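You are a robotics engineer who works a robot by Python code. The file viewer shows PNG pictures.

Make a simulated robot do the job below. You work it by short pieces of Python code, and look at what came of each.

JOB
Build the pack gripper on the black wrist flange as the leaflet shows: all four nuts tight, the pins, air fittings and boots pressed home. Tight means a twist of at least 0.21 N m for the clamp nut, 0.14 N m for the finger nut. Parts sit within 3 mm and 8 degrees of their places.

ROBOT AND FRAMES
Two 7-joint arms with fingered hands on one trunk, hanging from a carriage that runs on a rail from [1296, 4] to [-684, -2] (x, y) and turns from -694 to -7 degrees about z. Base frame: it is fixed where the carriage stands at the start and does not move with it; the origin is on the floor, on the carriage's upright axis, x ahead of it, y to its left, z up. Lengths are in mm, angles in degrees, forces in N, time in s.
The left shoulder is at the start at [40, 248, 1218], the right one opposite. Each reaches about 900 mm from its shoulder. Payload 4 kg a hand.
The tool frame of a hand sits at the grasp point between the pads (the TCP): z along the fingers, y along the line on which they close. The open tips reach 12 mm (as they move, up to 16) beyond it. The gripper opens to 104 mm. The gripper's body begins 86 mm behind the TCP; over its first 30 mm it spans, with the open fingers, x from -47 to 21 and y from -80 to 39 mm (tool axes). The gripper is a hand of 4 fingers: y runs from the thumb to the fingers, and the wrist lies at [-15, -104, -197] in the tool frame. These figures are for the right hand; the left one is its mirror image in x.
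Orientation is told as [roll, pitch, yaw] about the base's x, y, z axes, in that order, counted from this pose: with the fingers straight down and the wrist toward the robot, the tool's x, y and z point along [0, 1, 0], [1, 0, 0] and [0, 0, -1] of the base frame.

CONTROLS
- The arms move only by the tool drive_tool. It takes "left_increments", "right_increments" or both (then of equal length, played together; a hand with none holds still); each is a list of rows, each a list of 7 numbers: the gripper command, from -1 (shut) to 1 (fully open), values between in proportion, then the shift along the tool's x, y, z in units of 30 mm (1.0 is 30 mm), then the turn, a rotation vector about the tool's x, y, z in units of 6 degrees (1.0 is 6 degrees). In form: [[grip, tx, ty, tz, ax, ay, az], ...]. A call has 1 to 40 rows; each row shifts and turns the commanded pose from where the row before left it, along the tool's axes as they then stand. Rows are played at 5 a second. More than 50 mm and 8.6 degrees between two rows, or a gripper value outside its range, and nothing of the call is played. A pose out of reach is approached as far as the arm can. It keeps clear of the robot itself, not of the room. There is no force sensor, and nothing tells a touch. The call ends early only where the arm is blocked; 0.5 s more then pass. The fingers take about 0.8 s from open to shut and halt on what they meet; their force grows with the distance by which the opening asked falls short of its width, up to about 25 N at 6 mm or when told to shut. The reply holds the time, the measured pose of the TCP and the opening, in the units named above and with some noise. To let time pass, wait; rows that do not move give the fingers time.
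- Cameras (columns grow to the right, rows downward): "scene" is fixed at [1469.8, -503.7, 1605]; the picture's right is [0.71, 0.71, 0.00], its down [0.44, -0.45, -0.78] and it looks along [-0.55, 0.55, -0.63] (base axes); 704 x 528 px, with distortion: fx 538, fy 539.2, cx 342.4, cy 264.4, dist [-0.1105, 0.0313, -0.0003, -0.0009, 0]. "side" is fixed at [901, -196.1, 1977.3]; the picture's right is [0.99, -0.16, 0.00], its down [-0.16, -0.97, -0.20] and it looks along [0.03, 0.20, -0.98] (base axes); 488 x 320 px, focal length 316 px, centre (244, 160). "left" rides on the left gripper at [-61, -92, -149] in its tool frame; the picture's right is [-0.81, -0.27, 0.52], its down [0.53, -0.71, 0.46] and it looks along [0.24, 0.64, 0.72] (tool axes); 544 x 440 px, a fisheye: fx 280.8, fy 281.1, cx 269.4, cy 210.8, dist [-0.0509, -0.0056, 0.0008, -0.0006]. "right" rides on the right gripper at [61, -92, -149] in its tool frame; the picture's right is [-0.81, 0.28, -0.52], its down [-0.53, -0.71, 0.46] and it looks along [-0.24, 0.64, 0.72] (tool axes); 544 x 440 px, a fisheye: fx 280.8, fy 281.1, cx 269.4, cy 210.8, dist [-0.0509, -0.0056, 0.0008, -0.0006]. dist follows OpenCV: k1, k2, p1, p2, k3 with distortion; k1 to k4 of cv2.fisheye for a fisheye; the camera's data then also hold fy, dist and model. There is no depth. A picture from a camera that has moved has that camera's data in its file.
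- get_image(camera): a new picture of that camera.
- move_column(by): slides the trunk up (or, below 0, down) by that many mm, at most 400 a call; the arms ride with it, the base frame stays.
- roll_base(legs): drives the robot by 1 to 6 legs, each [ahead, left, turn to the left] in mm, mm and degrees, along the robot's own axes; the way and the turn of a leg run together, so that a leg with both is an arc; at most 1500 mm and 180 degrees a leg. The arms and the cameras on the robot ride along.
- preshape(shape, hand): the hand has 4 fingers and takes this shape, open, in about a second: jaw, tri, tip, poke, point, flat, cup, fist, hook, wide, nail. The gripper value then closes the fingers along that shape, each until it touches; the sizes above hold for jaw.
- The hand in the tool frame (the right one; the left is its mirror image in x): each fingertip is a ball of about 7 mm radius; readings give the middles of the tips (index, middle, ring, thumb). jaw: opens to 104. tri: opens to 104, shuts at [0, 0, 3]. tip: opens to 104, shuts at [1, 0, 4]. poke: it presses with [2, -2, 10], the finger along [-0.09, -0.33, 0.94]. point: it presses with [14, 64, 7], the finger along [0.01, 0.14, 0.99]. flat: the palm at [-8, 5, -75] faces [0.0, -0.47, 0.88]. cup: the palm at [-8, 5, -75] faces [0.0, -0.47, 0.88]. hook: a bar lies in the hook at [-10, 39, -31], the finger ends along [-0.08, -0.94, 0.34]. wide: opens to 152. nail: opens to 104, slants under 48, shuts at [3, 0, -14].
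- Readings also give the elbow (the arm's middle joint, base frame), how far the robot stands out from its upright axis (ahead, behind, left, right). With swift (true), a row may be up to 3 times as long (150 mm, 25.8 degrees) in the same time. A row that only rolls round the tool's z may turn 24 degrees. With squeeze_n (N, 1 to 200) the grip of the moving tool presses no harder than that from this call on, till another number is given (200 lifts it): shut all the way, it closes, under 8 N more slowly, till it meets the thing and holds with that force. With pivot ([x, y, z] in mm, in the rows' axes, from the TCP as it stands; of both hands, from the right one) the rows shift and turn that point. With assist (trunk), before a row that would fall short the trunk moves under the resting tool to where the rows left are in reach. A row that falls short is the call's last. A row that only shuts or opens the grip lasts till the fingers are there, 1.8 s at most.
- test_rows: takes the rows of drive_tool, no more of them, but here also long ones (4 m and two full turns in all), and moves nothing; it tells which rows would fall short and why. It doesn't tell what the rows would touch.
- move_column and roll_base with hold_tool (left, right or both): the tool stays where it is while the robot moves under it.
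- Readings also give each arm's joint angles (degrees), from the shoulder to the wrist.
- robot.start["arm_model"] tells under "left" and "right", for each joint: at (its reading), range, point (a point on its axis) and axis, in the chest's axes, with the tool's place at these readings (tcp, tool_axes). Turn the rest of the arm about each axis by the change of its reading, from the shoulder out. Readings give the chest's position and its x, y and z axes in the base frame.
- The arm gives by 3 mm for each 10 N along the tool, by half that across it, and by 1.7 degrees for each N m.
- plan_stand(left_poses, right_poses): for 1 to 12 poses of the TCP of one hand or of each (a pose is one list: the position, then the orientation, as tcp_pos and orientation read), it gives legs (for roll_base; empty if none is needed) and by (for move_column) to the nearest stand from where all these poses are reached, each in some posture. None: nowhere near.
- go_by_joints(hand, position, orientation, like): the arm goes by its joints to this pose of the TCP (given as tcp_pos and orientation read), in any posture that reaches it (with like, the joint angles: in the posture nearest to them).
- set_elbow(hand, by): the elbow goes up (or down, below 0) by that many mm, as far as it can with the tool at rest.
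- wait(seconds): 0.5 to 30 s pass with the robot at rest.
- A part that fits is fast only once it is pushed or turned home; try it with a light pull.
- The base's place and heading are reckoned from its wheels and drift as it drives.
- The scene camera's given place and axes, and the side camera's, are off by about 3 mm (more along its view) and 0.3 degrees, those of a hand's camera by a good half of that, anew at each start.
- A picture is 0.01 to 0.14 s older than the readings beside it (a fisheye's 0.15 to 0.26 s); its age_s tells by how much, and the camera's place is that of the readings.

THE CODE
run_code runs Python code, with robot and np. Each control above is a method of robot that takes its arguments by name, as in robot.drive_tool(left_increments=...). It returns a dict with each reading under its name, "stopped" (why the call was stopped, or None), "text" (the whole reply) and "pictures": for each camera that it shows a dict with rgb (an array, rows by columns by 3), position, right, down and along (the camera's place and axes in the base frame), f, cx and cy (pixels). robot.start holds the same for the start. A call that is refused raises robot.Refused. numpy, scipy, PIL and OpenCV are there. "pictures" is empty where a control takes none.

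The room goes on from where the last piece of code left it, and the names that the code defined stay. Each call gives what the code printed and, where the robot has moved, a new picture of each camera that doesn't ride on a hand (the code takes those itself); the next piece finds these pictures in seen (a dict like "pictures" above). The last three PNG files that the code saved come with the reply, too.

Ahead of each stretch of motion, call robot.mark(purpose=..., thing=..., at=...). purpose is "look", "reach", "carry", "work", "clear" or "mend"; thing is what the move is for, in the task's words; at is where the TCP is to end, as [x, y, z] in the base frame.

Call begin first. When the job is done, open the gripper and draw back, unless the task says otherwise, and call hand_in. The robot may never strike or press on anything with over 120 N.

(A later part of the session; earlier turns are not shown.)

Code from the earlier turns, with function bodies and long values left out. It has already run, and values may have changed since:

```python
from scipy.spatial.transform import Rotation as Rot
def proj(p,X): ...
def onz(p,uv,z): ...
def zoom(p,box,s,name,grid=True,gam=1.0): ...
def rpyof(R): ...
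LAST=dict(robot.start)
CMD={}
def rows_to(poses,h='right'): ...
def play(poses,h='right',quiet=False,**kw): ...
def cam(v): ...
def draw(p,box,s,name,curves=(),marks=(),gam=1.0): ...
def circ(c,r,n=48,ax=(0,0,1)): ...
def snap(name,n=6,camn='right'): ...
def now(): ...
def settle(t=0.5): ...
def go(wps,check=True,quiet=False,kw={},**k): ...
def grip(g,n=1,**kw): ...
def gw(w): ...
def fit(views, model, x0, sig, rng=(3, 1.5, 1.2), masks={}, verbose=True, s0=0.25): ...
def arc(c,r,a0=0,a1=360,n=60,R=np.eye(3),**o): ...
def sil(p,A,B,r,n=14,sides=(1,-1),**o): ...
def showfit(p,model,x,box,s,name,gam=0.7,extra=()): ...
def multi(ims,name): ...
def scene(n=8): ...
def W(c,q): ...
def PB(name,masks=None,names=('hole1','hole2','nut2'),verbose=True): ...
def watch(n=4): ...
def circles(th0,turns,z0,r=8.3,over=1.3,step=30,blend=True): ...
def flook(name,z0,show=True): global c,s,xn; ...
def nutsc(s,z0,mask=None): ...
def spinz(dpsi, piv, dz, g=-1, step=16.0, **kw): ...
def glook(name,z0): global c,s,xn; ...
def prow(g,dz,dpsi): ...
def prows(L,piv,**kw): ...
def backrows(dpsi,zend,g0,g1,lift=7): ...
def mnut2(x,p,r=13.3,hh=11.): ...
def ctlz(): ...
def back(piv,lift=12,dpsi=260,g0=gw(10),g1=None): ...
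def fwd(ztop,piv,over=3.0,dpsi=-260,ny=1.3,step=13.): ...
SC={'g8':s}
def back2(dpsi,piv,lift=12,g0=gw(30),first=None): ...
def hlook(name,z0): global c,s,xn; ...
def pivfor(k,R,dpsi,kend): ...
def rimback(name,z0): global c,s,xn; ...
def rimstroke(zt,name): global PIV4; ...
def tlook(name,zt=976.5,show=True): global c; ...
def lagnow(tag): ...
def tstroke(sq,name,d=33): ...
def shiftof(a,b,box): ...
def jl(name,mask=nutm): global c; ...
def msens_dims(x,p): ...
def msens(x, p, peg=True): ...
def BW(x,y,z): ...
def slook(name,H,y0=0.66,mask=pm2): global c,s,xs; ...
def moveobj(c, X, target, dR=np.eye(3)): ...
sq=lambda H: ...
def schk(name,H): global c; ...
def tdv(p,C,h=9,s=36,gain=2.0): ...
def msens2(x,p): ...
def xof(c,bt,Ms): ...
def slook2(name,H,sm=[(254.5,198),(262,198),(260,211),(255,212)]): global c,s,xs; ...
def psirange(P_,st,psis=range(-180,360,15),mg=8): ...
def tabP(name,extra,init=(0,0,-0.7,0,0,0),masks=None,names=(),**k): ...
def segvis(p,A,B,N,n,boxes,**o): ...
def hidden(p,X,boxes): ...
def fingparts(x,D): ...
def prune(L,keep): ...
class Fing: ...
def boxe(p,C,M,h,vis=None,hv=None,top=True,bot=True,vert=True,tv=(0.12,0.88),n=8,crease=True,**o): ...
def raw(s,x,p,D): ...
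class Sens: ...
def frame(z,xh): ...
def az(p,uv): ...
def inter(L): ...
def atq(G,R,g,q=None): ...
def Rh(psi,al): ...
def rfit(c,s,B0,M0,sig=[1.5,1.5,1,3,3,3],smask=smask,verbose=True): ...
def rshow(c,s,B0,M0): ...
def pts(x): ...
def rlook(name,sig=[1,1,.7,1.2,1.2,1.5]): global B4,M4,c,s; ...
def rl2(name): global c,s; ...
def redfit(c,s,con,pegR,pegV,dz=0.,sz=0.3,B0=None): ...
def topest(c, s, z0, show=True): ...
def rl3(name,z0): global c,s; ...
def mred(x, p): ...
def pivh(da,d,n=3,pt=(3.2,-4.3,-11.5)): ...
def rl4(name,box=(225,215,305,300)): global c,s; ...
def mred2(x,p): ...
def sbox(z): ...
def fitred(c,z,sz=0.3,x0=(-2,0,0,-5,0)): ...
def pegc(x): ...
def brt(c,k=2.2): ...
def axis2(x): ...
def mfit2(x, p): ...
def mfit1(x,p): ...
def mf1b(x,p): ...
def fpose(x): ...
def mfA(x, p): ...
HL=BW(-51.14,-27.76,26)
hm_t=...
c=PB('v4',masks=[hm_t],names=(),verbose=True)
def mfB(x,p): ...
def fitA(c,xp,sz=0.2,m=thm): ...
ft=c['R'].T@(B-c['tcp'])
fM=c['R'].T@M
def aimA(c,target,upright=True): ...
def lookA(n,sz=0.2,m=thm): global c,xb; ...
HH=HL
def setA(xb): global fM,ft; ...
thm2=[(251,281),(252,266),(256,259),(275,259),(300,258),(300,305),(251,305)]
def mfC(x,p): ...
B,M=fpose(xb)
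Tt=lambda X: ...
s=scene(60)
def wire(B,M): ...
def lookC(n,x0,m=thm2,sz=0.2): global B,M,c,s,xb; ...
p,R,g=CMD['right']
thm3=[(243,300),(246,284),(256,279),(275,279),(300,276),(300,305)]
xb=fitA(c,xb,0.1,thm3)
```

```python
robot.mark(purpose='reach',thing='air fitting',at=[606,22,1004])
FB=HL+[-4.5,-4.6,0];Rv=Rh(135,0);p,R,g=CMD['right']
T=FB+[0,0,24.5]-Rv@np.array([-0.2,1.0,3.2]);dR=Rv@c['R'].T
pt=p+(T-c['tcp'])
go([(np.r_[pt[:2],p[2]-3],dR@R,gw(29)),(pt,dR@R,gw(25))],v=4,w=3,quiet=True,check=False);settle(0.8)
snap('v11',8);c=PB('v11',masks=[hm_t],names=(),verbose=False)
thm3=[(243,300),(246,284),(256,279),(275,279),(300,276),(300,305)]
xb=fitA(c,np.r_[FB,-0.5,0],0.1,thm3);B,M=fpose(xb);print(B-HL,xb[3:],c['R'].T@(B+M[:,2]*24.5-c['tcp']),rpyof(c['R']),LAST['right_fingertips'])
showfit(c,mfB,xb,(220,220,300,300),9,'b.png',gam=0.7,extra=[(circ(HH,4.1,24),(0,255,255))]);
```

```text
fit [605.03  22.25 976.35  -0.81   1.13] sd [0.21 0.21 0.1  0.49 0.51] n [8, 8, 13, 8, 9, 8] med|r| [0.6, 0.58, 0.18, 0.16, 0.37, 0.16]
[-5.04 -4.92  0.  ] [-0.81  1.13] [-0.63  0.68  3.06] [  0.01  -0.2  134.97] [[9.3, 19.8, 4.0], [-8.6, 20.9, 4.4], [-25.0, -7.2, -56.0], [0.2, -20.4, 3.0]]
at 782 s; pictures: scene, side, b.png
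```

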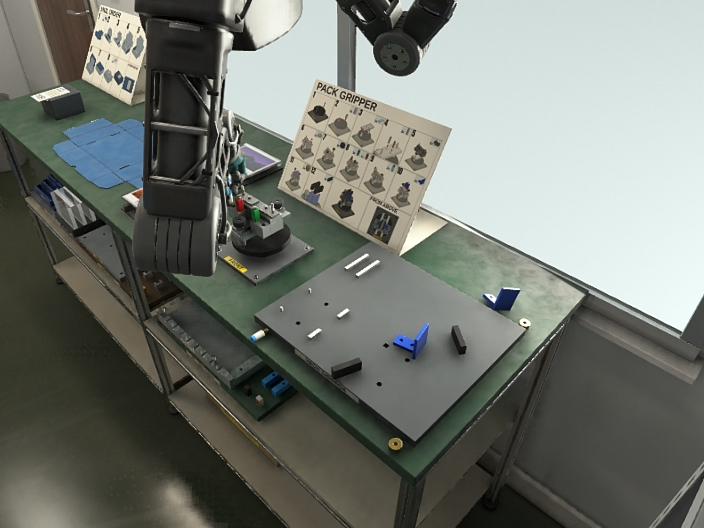

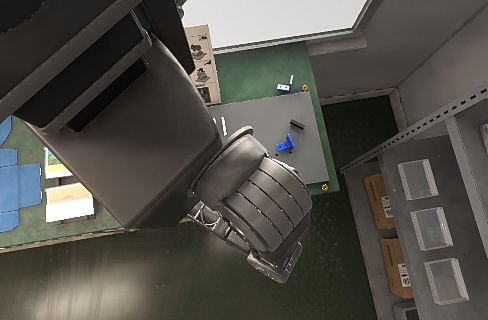

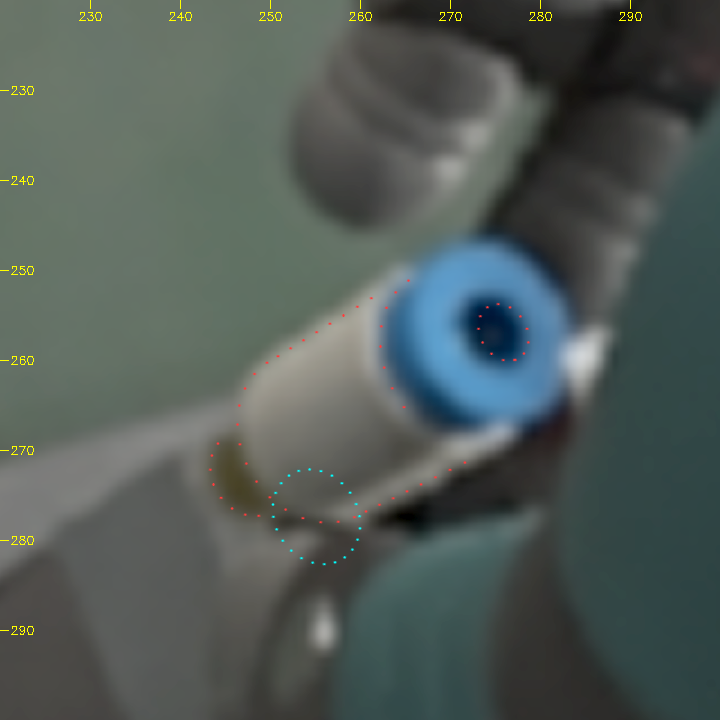

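```python
xref=xb.copy();cref=c
grip(-1,1,squeeze_n=6);settle(1.0)
thm4=[(249,279),(250,268),(256,263),(262,265),(275,267),(300,262),(300,305),(249,305)]
snap('v12',8);c=PB('v12',masks=[hm_t],names=(),verbose=False)
xb=fitA(c,xref,0.1,thm4);B,M=fpose(xb);print(B-HL,xb[3:],c['R'].T@(B+M[:,2]*24.5-c['tcp']),rpyof(c['R']),LAST['right_fingertips'],LAST['right_grip_width'])
multi([zoom(c,(230,230,295,295),9,'b.png',gam=0.7),showfit(c,mfB,xb,(230,230,295,295),9,'b.png',gam=0.7,extra=[(circ(HH,4.1,24),(0,255,255))])],'b.png');
```

```text
fit [604.98  22.24 976.35  -0.7    1.53] sd [0.28 0.25 0.1  0.51 0.61] n [0, 8, 8, 7, 9, 8] med|r| [None, 0.29, 0.16, 0.49, 0.35, 0.11]
[-5.08 -4.94  0.  ] [-0.7   1.53] [-0.59  0.63  2.99] [  0.01  -0.19 134.95] [[8.7, 8.8, 4.2], [-8.6, 10.5, 4.8], [-25.2, -4.6, -64.5], [-0.1, -11.6, 2.4]] 5.9
at 784 s; pictures: scene, side, b.png
```

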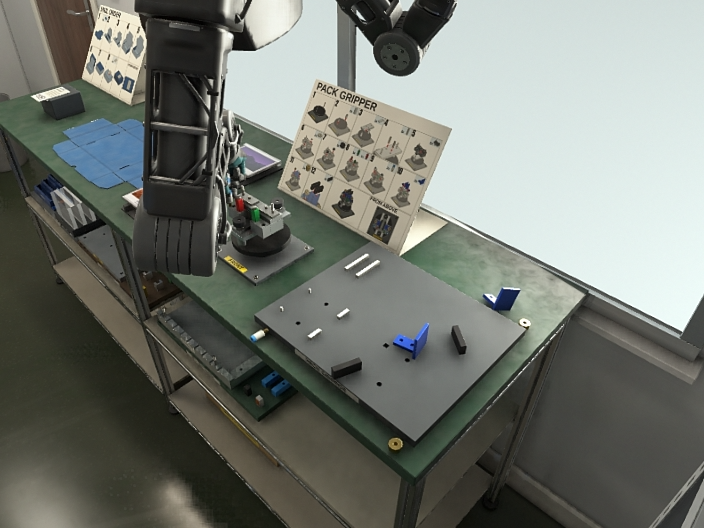

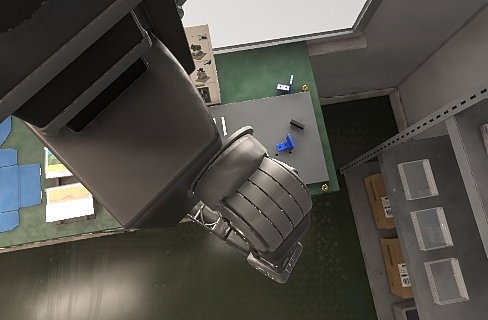

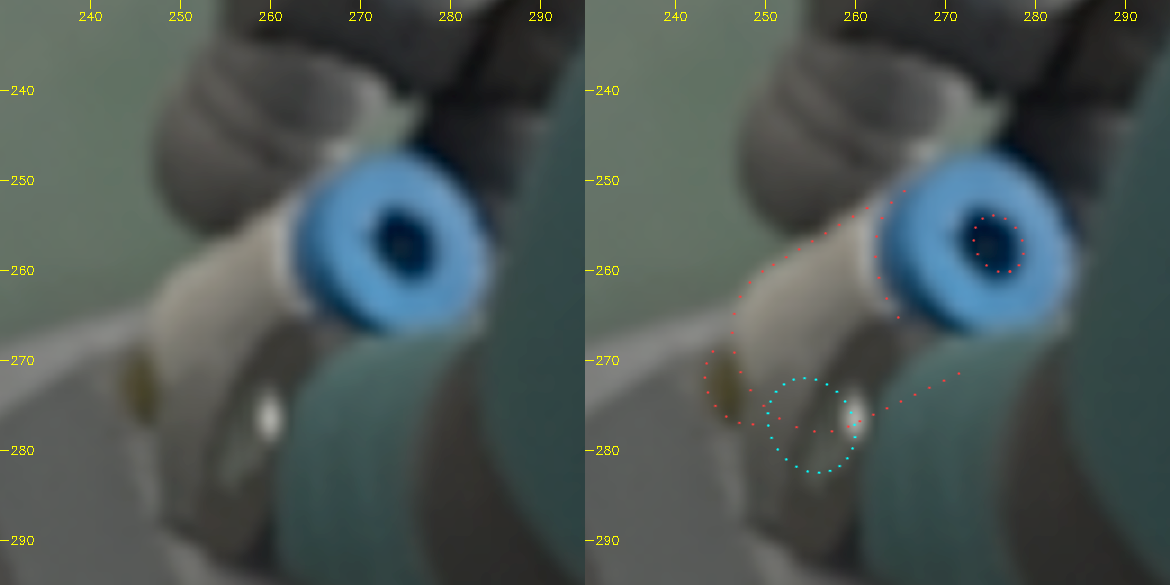

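```python
bias=np.array([-0.45,-0.2,0,-0.7,1.3])
def setA(xb):
    global ft,fM
    B,M=fpose(xb-bias);ft=c['R'].T@(B-c['tcp']);fM=c['R'].T@M
def lookA(n,sz=0.2,m=None):
    global c,xb,s
    m=m or thm4
    snap(n,8);c=PB(n,masks=[hm_t],names=(),verbose=False);Mw=c['R']@fM;xp=np.r_[W(c,ft),-np.degrees(Mw[1,2]),np.degrees(Mw[0,2])];s=scene(20)
    xb=fit([c],mfB,xp+bias,[2,2,sz,4,4],rng=(2.5,1.5,1.2),masks={0:[m]},verbose=False);xt=xb-bias;print('now',xt[:3]-HH,xt[3:],'pred',xp[:3]-HH,xp[3:],'read-ctl',now()[0]-ctlz(),LAST['right_fingertips'],LAST['right_grip_width'])
    u=proj(s,HH)[0].astype(int);B,M=fpose(xt)
    multi([zoom(c,(230,232,295,295),7,'b.png',gam=0.7),showfit(c,mfB,xb,(230,232,295,295),7,'b.png',gam=0.7,extra=[(circ(HH,4.1,24),(0,255,255)),(circ(HH,6.95,32),(0,255,0))]),draw(s,(u[0]-9,u[1]-20,u[0]+9,u[1]+6),16,'b.png',wire(B,M),gam=0.8)],'b.png')
setA(xb)
robot.mark(purpose='carry',thing='air fitting',at=[610,27,1000])
t=aimA(c,HL+[0,0,1.2],upright=False);p,R,g=CMD['right']
play([(p+[0,0,1.6],R,g),(p+[2,2,2.4],R,g),(t[0]+[0,0,0.8],R,g),t],quiet=True);settle(0.7);lookA('v13')
```

```text
now [-0.75 -0.06  1.1 ] [0.44 1.8 ] pred [-0.14 -0.41  1.1 ] [0.04 0.26] read-ctl [-0.59  0.31 -0.21] [[8.7, 8.8, 4.2], [-8.6, 10.5, 4.8], [-25.2, -3.5, -66.1], [-0.1, -11.6, 2.4]] 6.1
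at 786 s; pictures: scene, side, b.png
```

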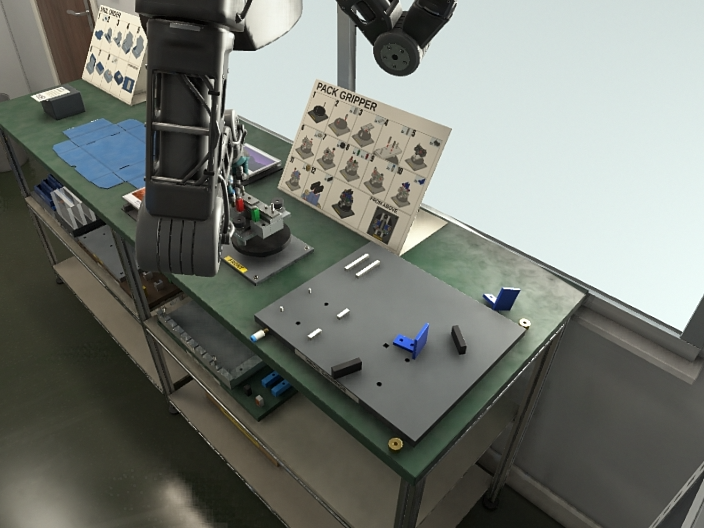

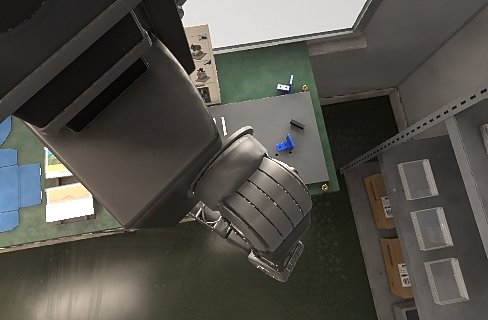

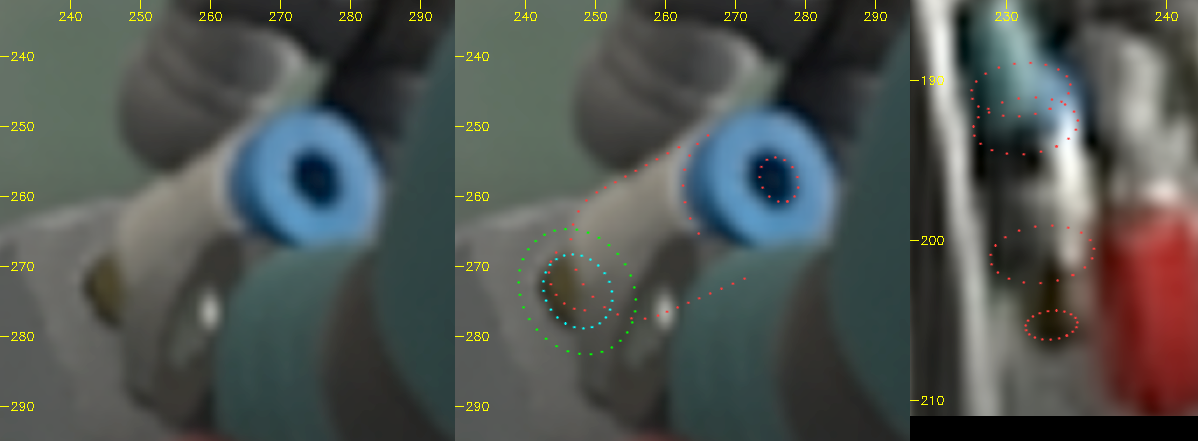

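```python
robot.mark(purpose='work',thing='air fitting',at=[610,27,999])
p,R,g=CMD['right']
play([(p+[0.3,0.25,-0.8],R,g),(p+[0.3,0.25,-2.0],R,g),(p+[0.3,0.25,-3.2],R,g),(p+[0.3,0.25,-4.4],R,g)],quiet=True);settle(0.7);lookA('v14',sz=1.0)
```

```text
now [ 0.82 -0.03 -2.1 ] [-3.26 -0.91] pred [ 0.67  0.69 -1.95] [0.04 0.28] read-ctl [0.06 0.19 1.93] [[9.5, 8.7, 2.7], [-7.4, 9.1, 4.2], [-25.2, -3.5, -66.1], [0.8, -8.6, 1.2]] 5.8
at 787 s; pictures: scene, side, b.png
```

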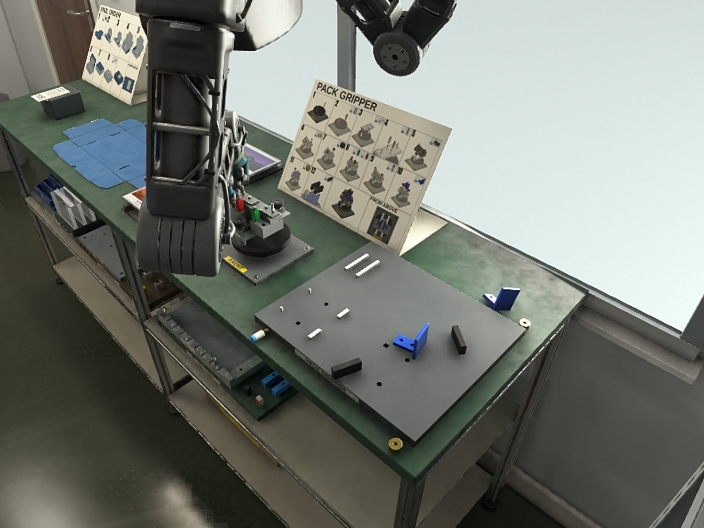

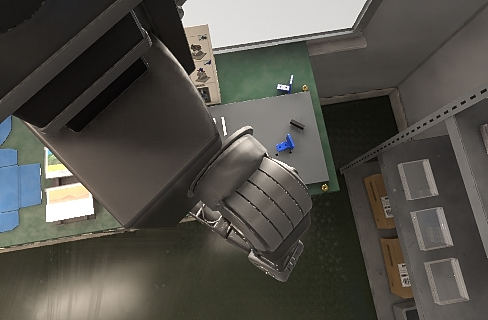

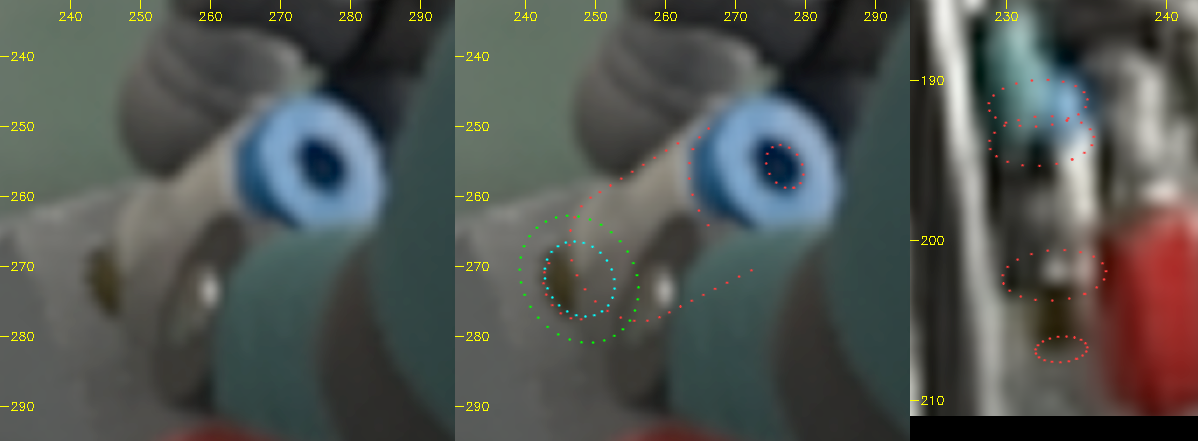

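```python
def mfD(x,p):
    B,M=fpose(x);a=M[:,2];v=M.T@(p['position']-B);a0=np.degrees(np.arctan2(v[1],v[0]))
    return sil(p,B+a*13,B+a*20,6.95,6,pol=0,thr=1.5)+[arc(B+a*11.5,6.95,a0-85,a0+85,14,M,pol=0,thr=1.5),arc(B+a*37.2,6.55,a0+90,a0+270,16,M,ch=(0,-0.3,-1),thr=4),arc(B+a*32.0,6.6,a0-85,a0+30,10,M,ch=(1,0,-0.5),thr=3)]
def ffD(c,x0,sig,m=thm4): return fit([c],mfD,x0,sig,rng=(2.5,1.5,1.2),masks={0:[m]},verbose=False)
xr=ffD(cam('v11'),np.r_[HL+[-4.6,-4.7,0],0,0],[2,2,0.05,4,4],thm3);print('ref open',xr[:3]-HL,xr[3:])
xr=ffD(cam('v12'),np.r_[HL+[-4.6,-4.7,0],0,0],[2,2,0.05,4,4]);print('ref shut',xr[:3]-HL,xr[3:])
xr=ffD(cam('v13'),np.r_[HL+[0,0,1.1],0,0],[2,2,0.05,4,4]);print('v13',xr[:3]-HL,xr[3:])
thm5=[(249,279),(250,266),(256,261),(262,262),(275,264),(300,260),(300,305),(249,305)]
for z in (0,-1,-2):
    xr=ffD(c,np.r_[HL+[0,0,z],0,0],[2,2,0.05,4,4],thm5);print('v14',xr[:3]-HL,xr[3:])
multi([showfit(c,mfD,xr,(230,232,295,295),9,'b.png',gam=0.7),zoom(s,(224,186,242,212),22,'b.png',gam=0.7)],'b.png');
```

```text
ref open [-5.14 -4.82 -0.  ] [-0.69  1.  ]
ref shut [-5.16 -4.71 -0.  ] [-0.36  1.6 ]
v13 [-1.2  -0.22  1.1 ] [-0.12  3.2 ]
v14 [ 0.74 -1.21 -0.  ] [-2.96  0.28]
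v14 [ 0.55 -0.65 -1.  ] [-3.37  0.2 ]
v14 [ 0.4 -0.1 -2. ] [-3.78  0.04]
at 787 s; pictures: b.png
```

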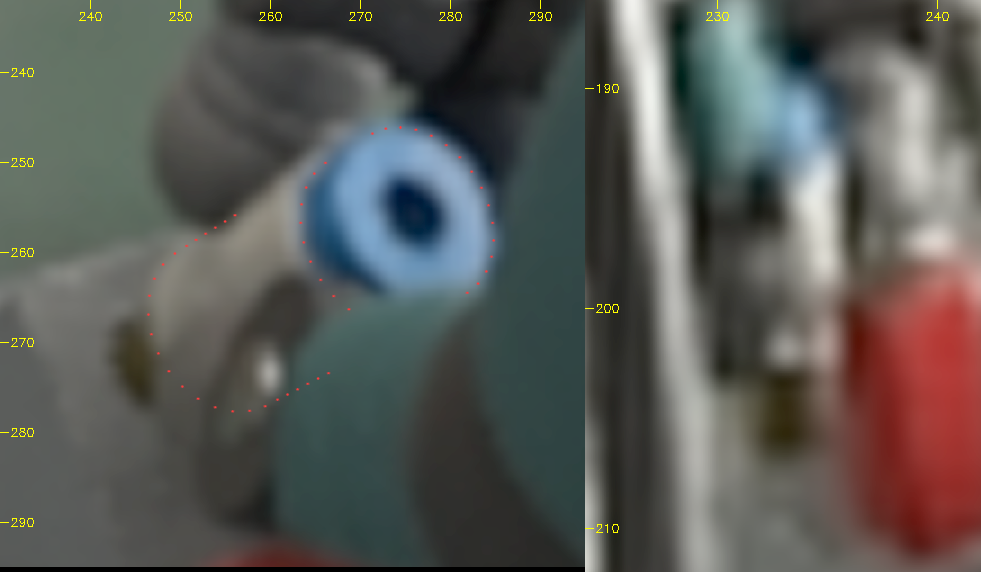

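```python
biasD=np.array([-0.5,-0.05,0,-0.5,1.3])
def lookD(n,z0,m=None):
    global c,xb,s
    m=m or thm5
    snap(n,8);c=PB(n,masks=[hm_t],names=(),verbose=False);s=scene(20)
    # foot on the hole's axis: depth and lean from the picture
    xb=fit([c],mfD,np.r_[HH+[0,0,z0],0,0]+biasD,[0.15,0.15,3,4,4],rng=(3,2,1.5,1.2),masks={0:[m]},verbose=False);xt=xb-biasD
    print('foot',xt[:3]-HH,'lean',xt[3:],'tcp',c['tcp']-HH,'read-ctl',now()[0]-ctlz(),LAST['right_fingertips'],LAST['right_grip_width'])
    u=proj(s,HH)[0].astype(int);B,M=fpose(xt)
    multi([zoom(c,(230,232,295,295),7,'b.png',gam=0.7),showfit(c,mfD,xb,(230,232,295,295),7,'b.png',gam=0.7,extra=[(circ(HH,4.1,24),(0,255,255)),(circ(HH,6.95,32),(0,255,0))]),draw(s,(u[0]-9,u[1]-20,u[0]+9,u[1]+6),16,'b.png',wire(B,M),gam=0.8)],'b.png')
p,R,g=CMD['right']
play([(p+[-0.4,-0.9,0],R,g),(p+[-0.6,-1.6,-0.5],R,g),(p+[-0.6,-1.6,-1.8],R,g),(p+[-0.6,-1.6,-3.0],R,g)],quiet=True,squeeze_n=12);settle(0.7);lookD('v15',-3)
```

```text
foot [ 0.02  0.   -3.41] lean [ 0.33 -3.21] tcp [ 0.03 -1.5  22.52] read-ctl [0.01 0.32 1.77] [[9.2, 7.8, 4.4], [-9.7, 6.3, 2.4], [-25.2, -3.5, -66.1], [1.3, -1.0, -0.1]] 2.7
at 789 s; pictures: scene, side, b.png
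```

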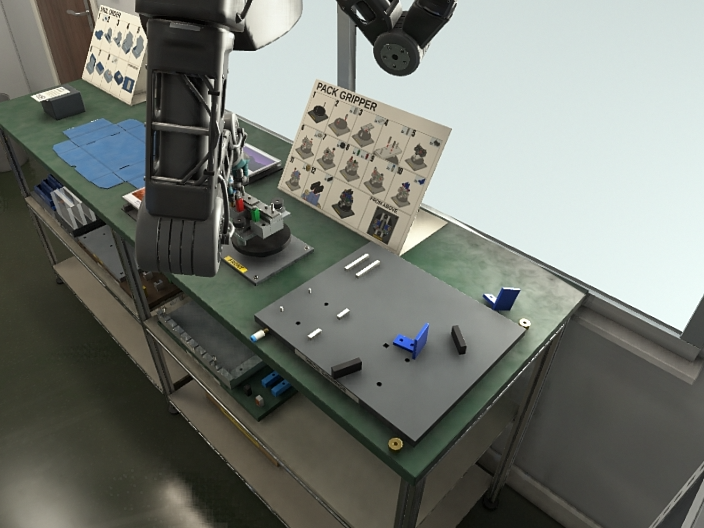

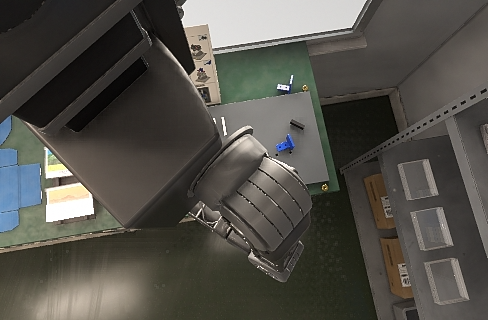

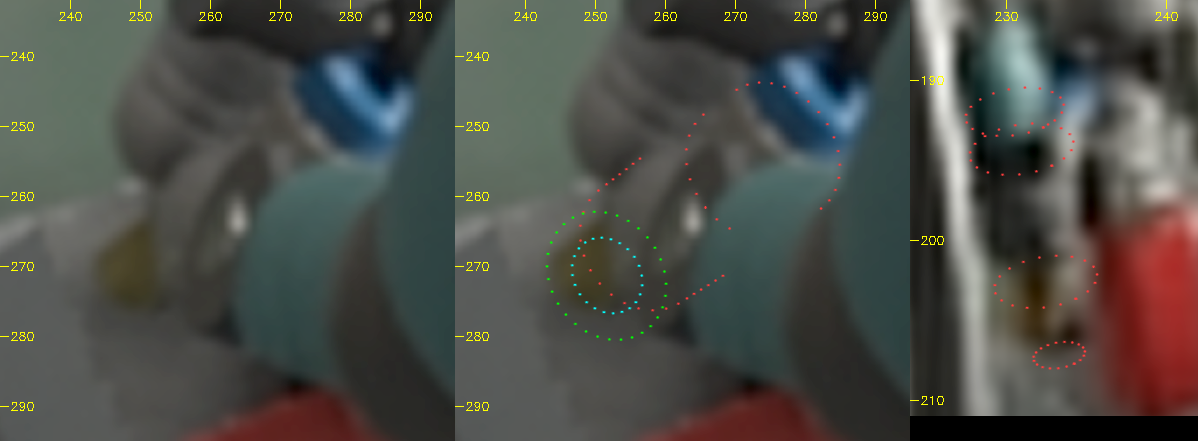

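```python
snap('v16',8);c=PB('v16',masks=[hm_t],names=(),verbose=False);s=scene(40)
print(LAST['right_fingertips'],[W(c,t)-HL for t in LAST['right_fingertips']])
multi([draw(c,(225,215,305,295),8,'b.png',[(circ(HH,4.1,24),(0,255,255))],marks=[W(c,t) for t in LAST['right_fingertips']],gam=0.6),draw(s,(220,182,246,214),20,'b.png',[(circ(HH,4.1,24),(0,255,255))],gam=0.7)],'b.png')
```

```text
[[9.2, 7.8, 4.4], [-9.7, 6.3, 2.4], [-25.2, -3.5, -66.1], [1.3, -1.0, -0.1]] [array([-12.02,  -2.48,  18.21]), array([ 2.42,  9.81, 20.21]), array([20.6 , 13.53, 88.65]), array([-0.19, -3.14, 22.66])]
at 789 s; pictures: b.png
```

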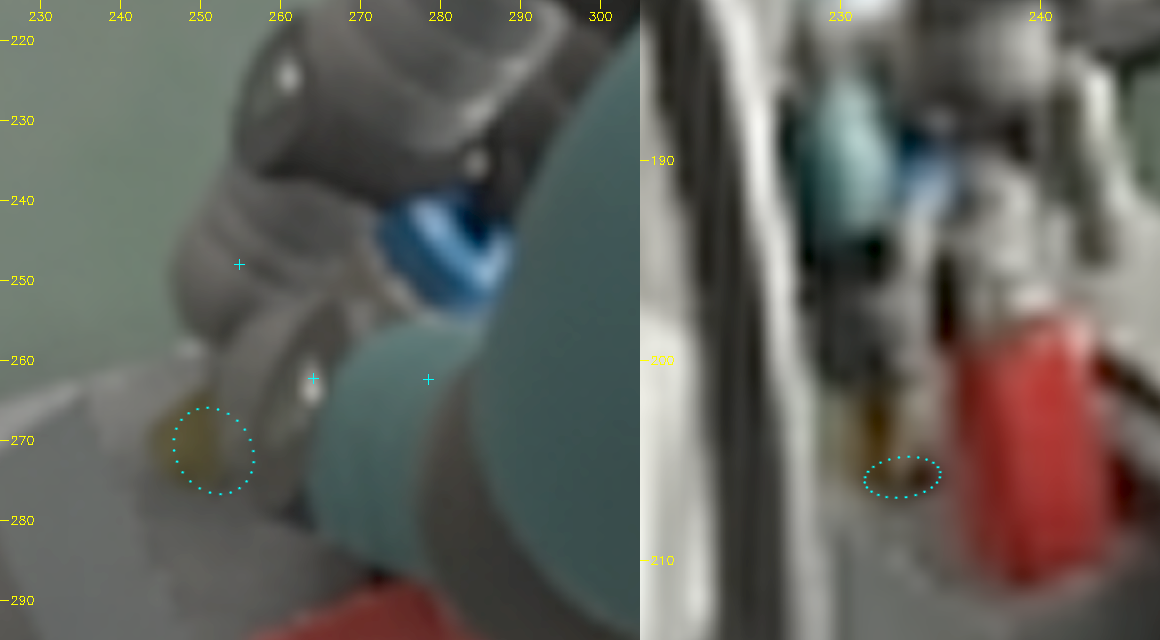

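```python
robot.mark(purpose='mend',thing='air fitting',at=[612,22,1000])
for uv,z in (((284.5,242.5),35.5),((248,271.5),0.5)): print(onz(c,uv,HL[2]+z)-HL)
grip(-1,2,squeeze_n=3);settle(0.8)
def lookE(n):
    global c,s
    snap(n,8);c=PB(n,masks=[hm_t],names=(),verbose=False);s=scene(30)
    print('tcp',c['tcp']-HH,'read-ctl',now()[0]-ctlz(),LAST['right_fingertips'],LAST['right_grip_width'],[W(c,t)-HH for t in np.array(LAST['right_fingertips'])[[0,1,3]]])
    u=proj(s,HH)[0].astype(int)
    multi([draw(c,(225,215,305,295),8,'b.png',[(circ(HH,4.1,24),(0,255,255))],gam=0.6),draw(s,(u[0]-13,u[1]-24,u[0]+13,u[1]+8),20,'b.png',[(circ(HH,4.1,24),(0,255,255))],gam=0.7)],'b.png')
lookE('v17')
```

```text
[-6.64  8.5  35.5 ]
[-0.58 -3.31  0.5 ]
tcp [ 0.41 -1.64 22.35] read-ctl [ 0.   -0.37  1.44] [[9.9, 7.8, 3.9], [-8.4, 4.5, 3.7], [-24.9, -4.7, -62.9], [0.8, -4.1, 1.0]] 2.6 [array([-12.11,  -3.1 ,  18.48]), array([ 3.16,  7.5 , 18.68]), array([ 2.74, -5.1 , 21.33])]
at 791 s; pictures: scene, side, b.png
```

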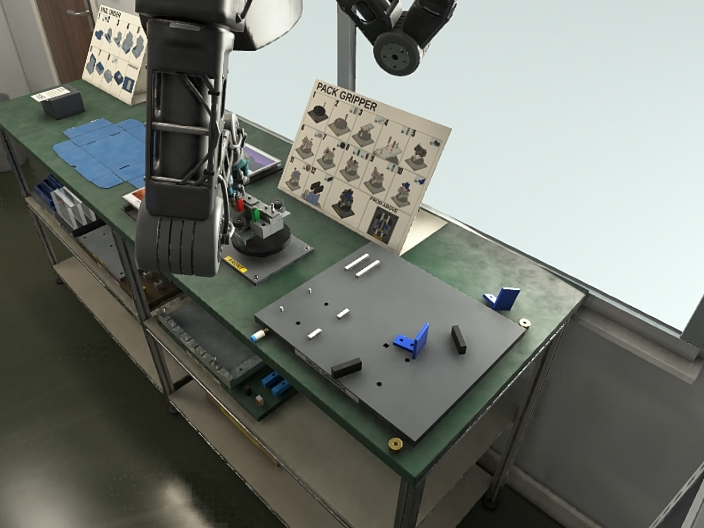

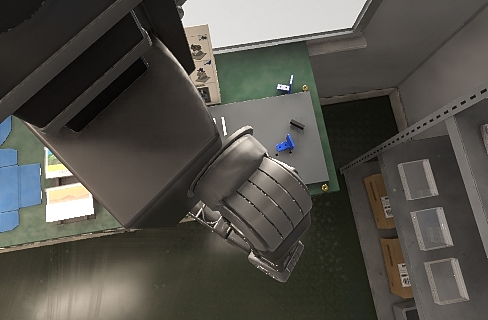

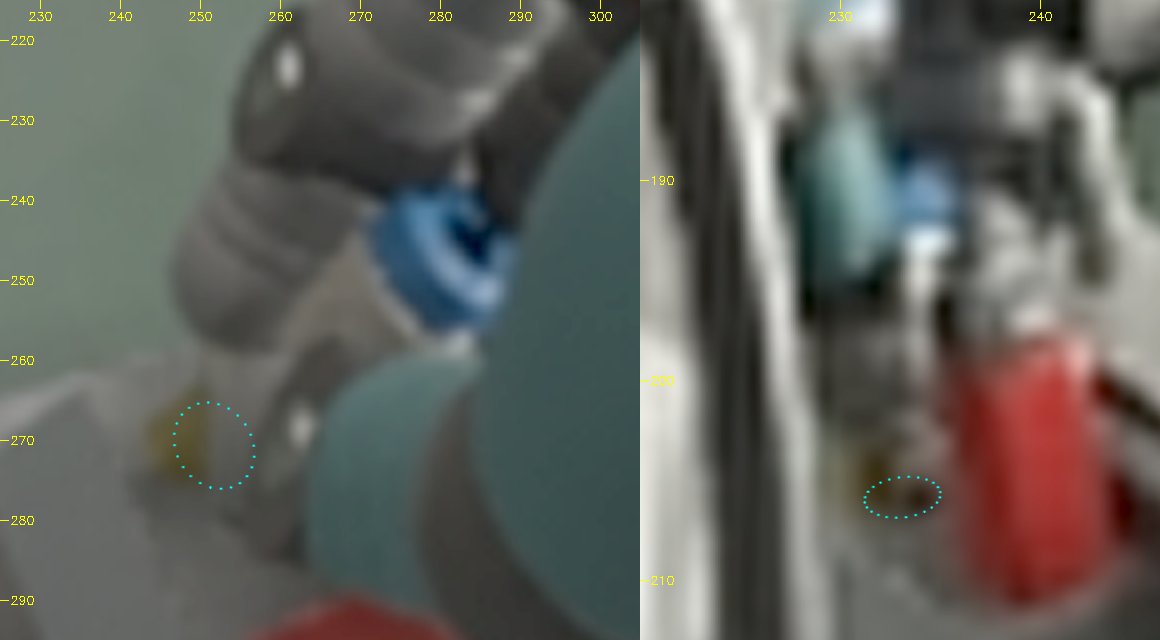

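```python
def mfE(x,p):
    B,M=fpose(x);a=M[:,2];v=M.T@(p['position']-B);a0=np.degrees(np.arctan2(v[1],v[0]))
    X,N,o=arc(B+a*32.0,6.6,a0-60,a0+60,12,M)
    return [arc(B+a*0.7,3.65,a0-75,a0+75,10,M,ch=(0,0,1),thr=1.5),(X,np.tile(-a,(12,1)),dict(ch=(1,0,-0.7),thr=3))]+sil(p,B+a*1.5,B+a*6,3.75,5,ch=(0,0,1),thr=1.5)+[arc(B+a*37.5,2.3,a0-100,a0+100,10,M,pol=1,thr=3)]
for z in (0,1.5,3):
    xe=fit([c],mfE,np.r_[HL+[-0.6,-3.3-0.6*z,z],-17,-8],[2,2,0.05,5,5],rng=(3,2,1.5,1.2),masks={0:[[(250,282),(251,262),(262,257),(300,259),(300,300)]]});B,M=fpose(xe);print(B-HL,B+M[:,2]*37.7-HL,proj(s,B))
    if z==1.5: xe1=xe
s=scene(60);B,M=fpose(xe1)
multi([showfit(brt(c,1.5),mfE,xe1,(235,228,295,288),9,'b.png',gam=0.7,extra=[(circ(HH,4.1,24),(0,255,255))]),zoom(s,(224,186,240,212),20,'b.png',gam=0.7),draw(s,(224,186,240,212),20,'b.png',wire(B,M),gam=0.7)],'b.png');
```

```text
fit [609.74  22.69 976.34 -19.12  -8.01] sd [0.15 0.2  0.05 0.54 0.47] n [10, 12, 0, 5, 2] med|r| [0.07, 0.12, None, 0.11, 0.38]
[-0.33 -4.49 -0.  ] [-5.49  7.82 35.26] [[231.33 206.58]]
fit [609.94  21.86 977.84 -18.34  -8.01] sd [0.15 0.21 0.05 0.55 0.49] n [10, 12, 0, 5, 2] med|r| [0.09, 0.13, None, 0.13, 0.37]
[-0.12 -5.32  1.5 ] [-5.29  6.51 36.92] [[230.99 206.18]]
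fit [610.15  20.98 979.34 -17.7   -7.84] sd [0.15 0.21 0.05 0.54 0.45] n [10, 12, 0, 5, 2] med|r| [0.1, 0.12, None, 0.15, 0.19]
[ 0.08 -6.19  3.  ] [-4.98  5.24 38.57] [[230.63 205.78]]
at 791 s; pictures: b.png
```

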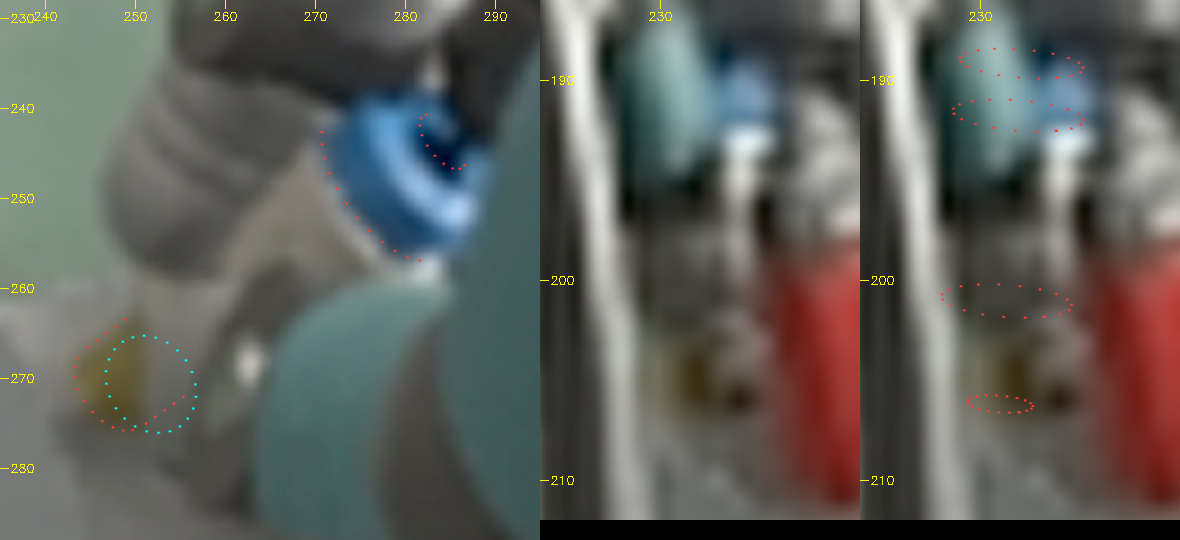

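```python
xe=fit([c],mfE,np.r_[HL+[-0.3,-4.8,0.6],-18.8,-8],[2,2,0.05,5,5],rng=(2,1.5,1.2),masks={0:[[(250,282),(251,262),(262,257),(300,259),(300,300)]]})
def setE(xe):
    global ft,fM
    B,M=fpose(xe);ft=c['R'].T@(B-c['tcp']);fM=c['R'].T@M
setE(xe);thmE=[(250,282),(251,262),(262,257),(300,259),(300,300)]
def lookF(n,sz=0.1):
    global c,xe,s
    snap(n,8);c=PB(n,masks=[hm_t],names=(),verbose=False);Mw=c['R']@fM;rr=np.degrees(Rot.align_vectors([Mw[:,2]],[[0,0,1]])[0].as_rotvec());xp=np.r_[W(c,ft),rr[:2]];s=scene(30);SC[n]=s
    xe=fit([c],mfE,xp,[2,2,sz,5,5],rng=(2.5,1.5,1.2),masks={0:[thmE]},verbose=False);print('now',xe[:3]-HH,xe[3:],'pred',xp[:3]-HH,xp[3:],'read-ctl',now()[0]-ctlz(),LAST['right_fingertips'],LAST['right_grip_width'])
    u=proj(s,HH)[0].astype(int);B,M=fpose(xe)
    multi([zoom(c,(232,230,295,290),7,'b.png',gam=0.6),showfit(c,mfE,xe,(232,230,295,290),7,'b.png',gam=0.6,extra=[(circ(HH,4.1,24),(0,255,255))]),draw(s,(u[0]-9,u[1]-20,u[0]+9,u[1]+6),16,'b.png',wire(B,M),gam=0.8)],'b.png')
robot.mark(purpose='mend',thing='air fitting',at=[613,21,1001])
p,R,g=CMD['right'];t=aimA(c,HL+[0,0,4.5]);print(rpyof(t[1]))
Bc=W(c,ft)+(p-c['tcp']);dRv=Rot.from_matrix(t[1]@R.T).as_rotvec();Be=t[0]+t[1]@R.T@(Bc-p)
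ps=[(p+[0,0,2],R,g),(p+[0,0,4.5],R,g)]
for f in (0.12,0.32,0.54,0.76,0.92,1):
    dR=Rot.from_rotvec(dRv*f).as_matrix();Bq=Bc+[0,0,4.5]+(Be-Bc-[0,0,4.5])*f+[0,0,1.5*np.sin(np.pi*f)];ps.append((Bq+dR@(p-Bc),dR@R,g))
print(robot.test_rows(right_increments=rows_to(ps))['text'][:40])
play(ps,quiet=True);settle(0.8);lookF('v18')
```

```text
fit [609.82  22.36 976.94 -18.81  -8.01] sd [0.15 0.21 0.05 0.55 0.48] n [10, 12, 0, 5, 2] med|r| [0.07, 0.12, None, 0.11, 0.39]
[ -7.92 -19.02 136.04]
every row is in reach
right fingertips a
now [0.92 0.01 3.87] [ 2.71 -1.49] pred [-0.65 -1.07  3.87] [-0.74 -0.27] read-ctl [ 0.   -0.5   0.65] [[9.2, 7.3, 4.7], [-8.4, 4.5, 3.7], [-24.9, -5.6, -61.5], [-0.1, -5.1, 2.5]] 2.4
at 794 s; pictures: scene, side, b.png
```

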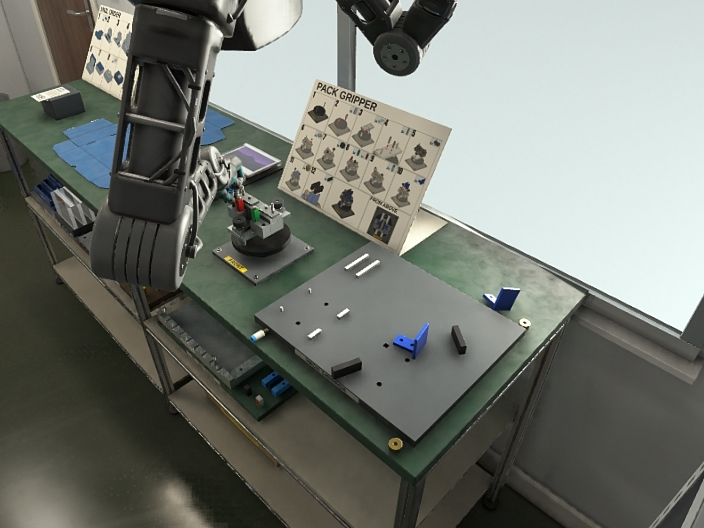

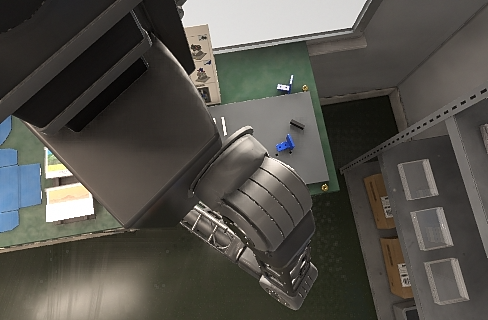

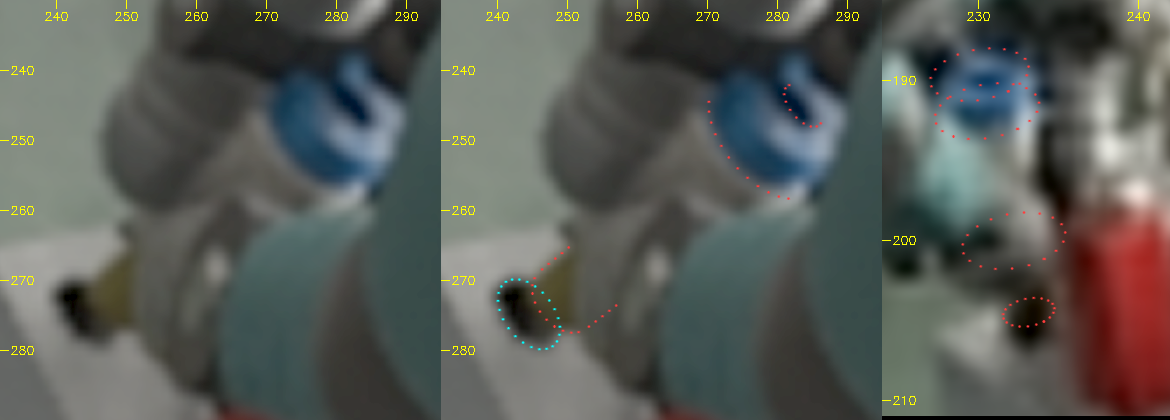

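```python
s=scene(80)
def bluec(s,X,h=6):
    u=proj(s,X)[0].round().astype(int);im=s['rgb'][u[1]-h:u[1]+h+1,u[0]-h:u[0]+h+1].astype(float);return im,u
B,M=fpose(xe);im,u=bluec(s,B+M[:,2]*35);print(u);print(np.round(im[...,2]-im[...,0]).astype(int));print(np.round(im.mean(2)).astype(int))
d_=(B-c['position']);d_/=-d_[2]
multi([zoom(s,(222,185,240,211),20,'a.png',gam=0.8)]+[draw(s,(222,185,240,211),20,'a.png',wire(B+d_*k,M)+[(circ(HH,4.1,24),(0,255,255))],gam=0.8) for k in (0,1.5)],'a.png');print(d_)
multi([zoom(brt(cam('v17'),1.5),(235,228,295,288),9,'b.png',gam=0.7),zoom(brt(c,1.5),(235,228,295,288),9,'b.png',gam=0.7)],'b.png');
```

```text
[230 191]
[[ -3  -3  -3  -3   1   7   9   8   5   3   2   0  -2]
 [ -2  -2  -2  -2   0   4   6   5   2   1   1   0  -1]
 [  0   1   1   1   3   7  11  10   8   4   1   0  -1]
 [  7   8   7   6  10  18  26  28  23  14   5   0  -2]
 [ 17  17  12  12  23  36  49  52  46  31  13   2  -2]
 [ 27  20  13  19  37  55  65  70  65  47  22   5  -2]
 [ 28  17   9  20  44  62  70  74  70  52  24   5  -3]
 [ 23   9   3  16  38  52  55  57  54  37  16   1  -4]
 [ 12   2   0  13  29  36  32  29  23  13   3  -1  -4]
 [  3  -1   1  14  28  29  19   8   1  -3  -3  -3  -5]
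 [ -2  -1   6  20  31  31  18   4  -6  -8  -6  -4  -6]
 [ -2   2  13  26  35  33  22   5  -6  -8  -6  -5  -8]
 [  0   6  15  27  34  34  23   6  -5  -8  -7  -9 -14]]
[[ 44  38  67 104 108  76  71  30  11  27  35  36  35]
 [ 31  61  93  93  93  69  42  26  16  12  29  13  12]
 [ 49  80  80  67  93  60  29  29  21  19  16  17  18]
 [ 67  75  37  35  33  74  47  32  19  40  21  33  22]
 [107 142  43   6  19  69  98  82  62  59  22  46  50]
 [144 162 107  15  53  71  46  47  81 116  44  59  80]
 [130 147 148  56  81  93  88  78  93 120  26  41  68]
 [ 99 121 155 101 102  48  48  52  83 162  90  58  79]
 [ 59  79 125 104 155  96  58  74 102 177  39  35  57]
 [ 44  52  92 105 154 148 115  90 113 159  28  53  70]
 [ 43  47  70 123 144 148 131 104 106 129  23  37  56]
 [ 36  46  68 119 128 143 130 123 108  85  12  15  46]
 [ 31  44  59  87  95 129 125 118 120 108  37   5  42]]
[-0.34  1.24 -1.  ]
at 794 s; pictures: a.png, b.png
```

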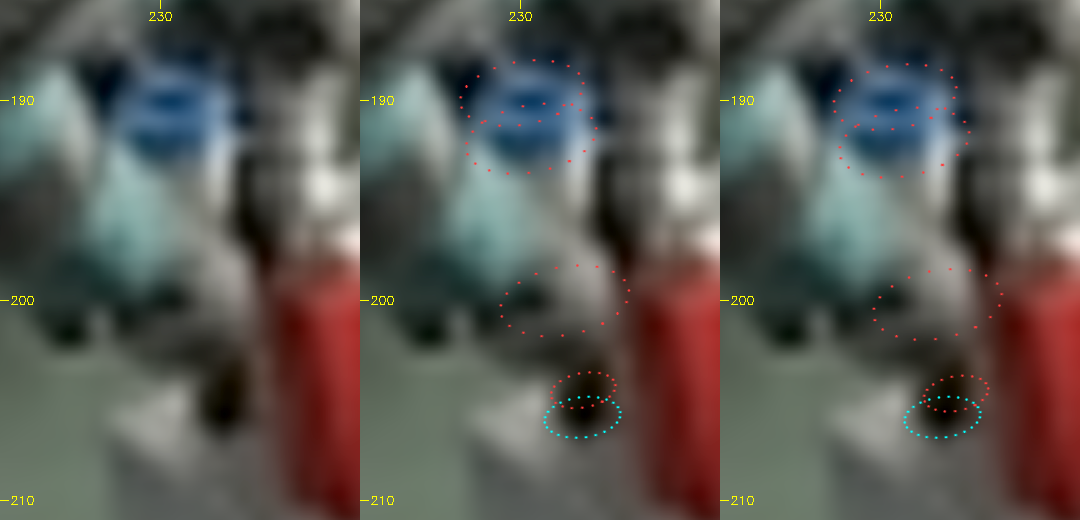

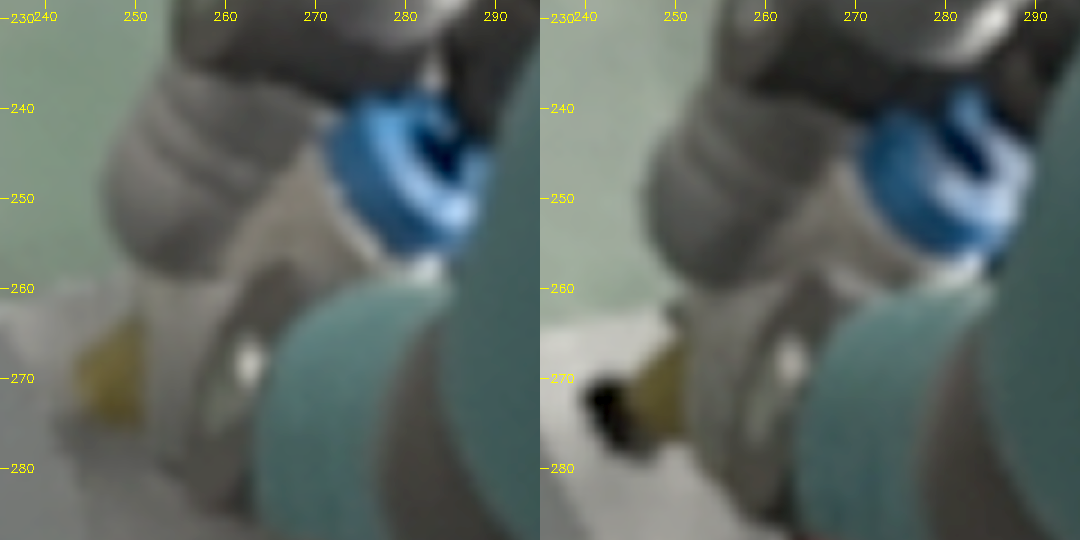

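```python
xe[:3]+=d_*0.4;xe[3:]*=0.8;setE(xe)
robot.mark(purpose='carry',thing='air fitting',at=[612,22,998])
t=aimA(c,HL+[0,0,1.0]);p,R,g=CMD['right']
play([(np.r_[t[0][:2],p[2]-0.3],t[1],g),(t[0]+[0,0,1.0],t[1],g),t],quiet=True);settle(0.7);lookF('v19')
```

```text
now [ 0.72 -3.15  1.28] [-4.33 -0.37] pred [0.36 0.39 1.3 ] [0.09 0.28] read-ctl [-0.21  1.05  0.74] [[9.2, 7.3, 4.7], [-8.4, 4.5, 3.7], [-24.9, -5.6, -61.5], [-0.1, -5.1, 2.5]] 2.4
at 795 s; pictures: scene, side, b.png
```

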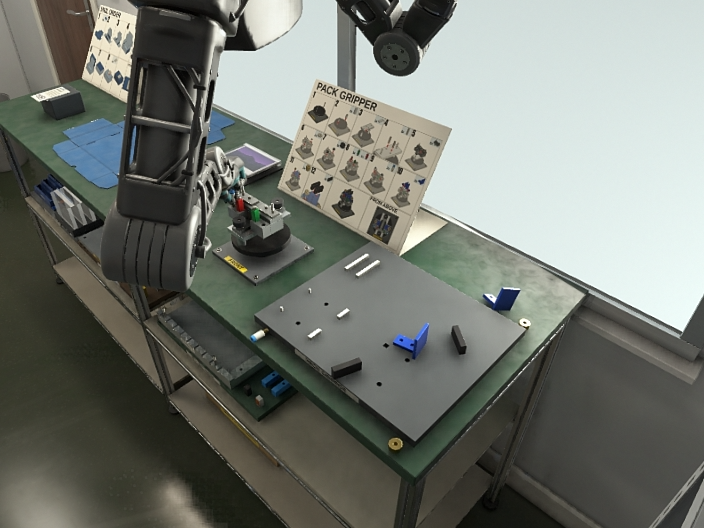

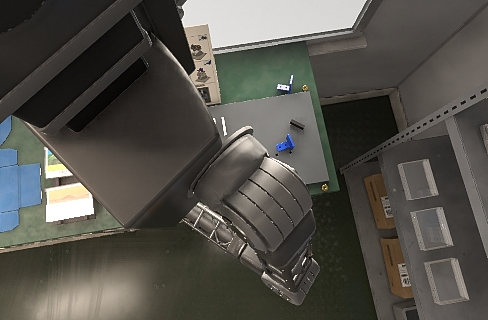

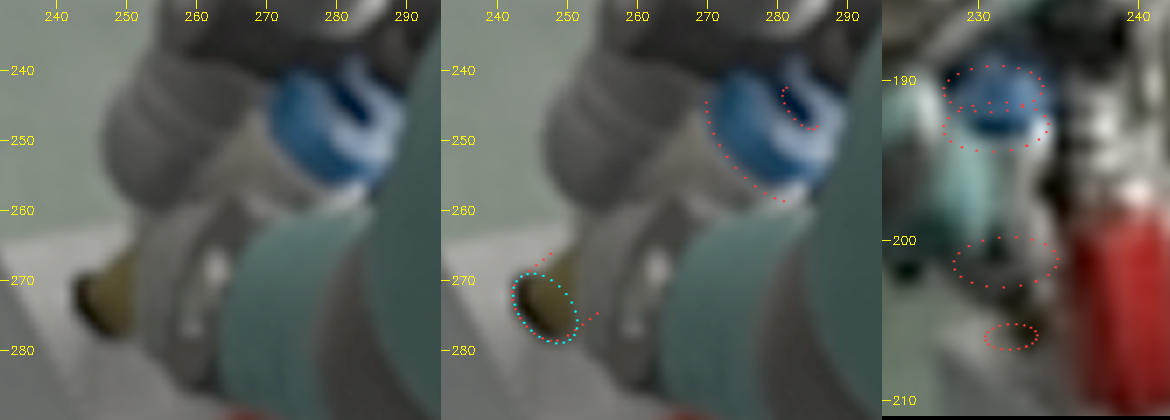

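```python
def lookG(n):
    global c,s
    snap(n,8);c=PB(n,masks=[hm_t],names=(),verbose=False);Mw=c['R']@fM;rr=np.degrees(Rot.align_vectors([Mw[:,2]],[[0,0,1]])[0].as_rotvec());xp=np.r_[W(c,ft),rr[:2]];s=scene(40);SC[n]=s
    print('pred',xp[:3]-HH,xp[3:],'read-ctl',now()[0]-ctlz(),LAST['right_fingertips'],LAST['right_grip_width'])
    u=proj(s,HH)[0].astype(int);B,M=fpose(xp)
    multi([zoom(c,(232,230,295,290),7,'b.png',gam=0.6),showfit(c,mfE,xp,(232,230,295,290),7,'b.png',gam=0.6,extra=[(circ(HH,4.1,24),(0,255,255))]),draw(s,(u[0]-9,u[1]-20,u[0]+9,u[1]+6),16,'b.png',wire(B,M),gam=0.8)],'b.png');return xp
robot.mark(purpose='work',thing='air fitting',at=[612,22,994])
p,R,g=CMD['right']
play([(p+[-0.3,-0.3,-0.7],R,g),(p+[-0.3,-0.3,-1.6],R,g),(p+[-0.3,-0.3,-2.6],R,g),(p+[-0.3,-0.3,-3.6],R,g)],quiet=True);settle(0.7);xp=lookG('v20')
```

```text
pred [ 0.12 -0.03 -2.4 ] [0.08 0.26] read-ctl [-0.04 -1.83  0.52] [[9.2, 7.3, 4.7], [-8.4, 4.5, 3.7], [-24.9, -5.6, -61.5], [-0.1, -5.1, 2.5]] 2.4
at 797 s; pictures: scene, side, b.png
```

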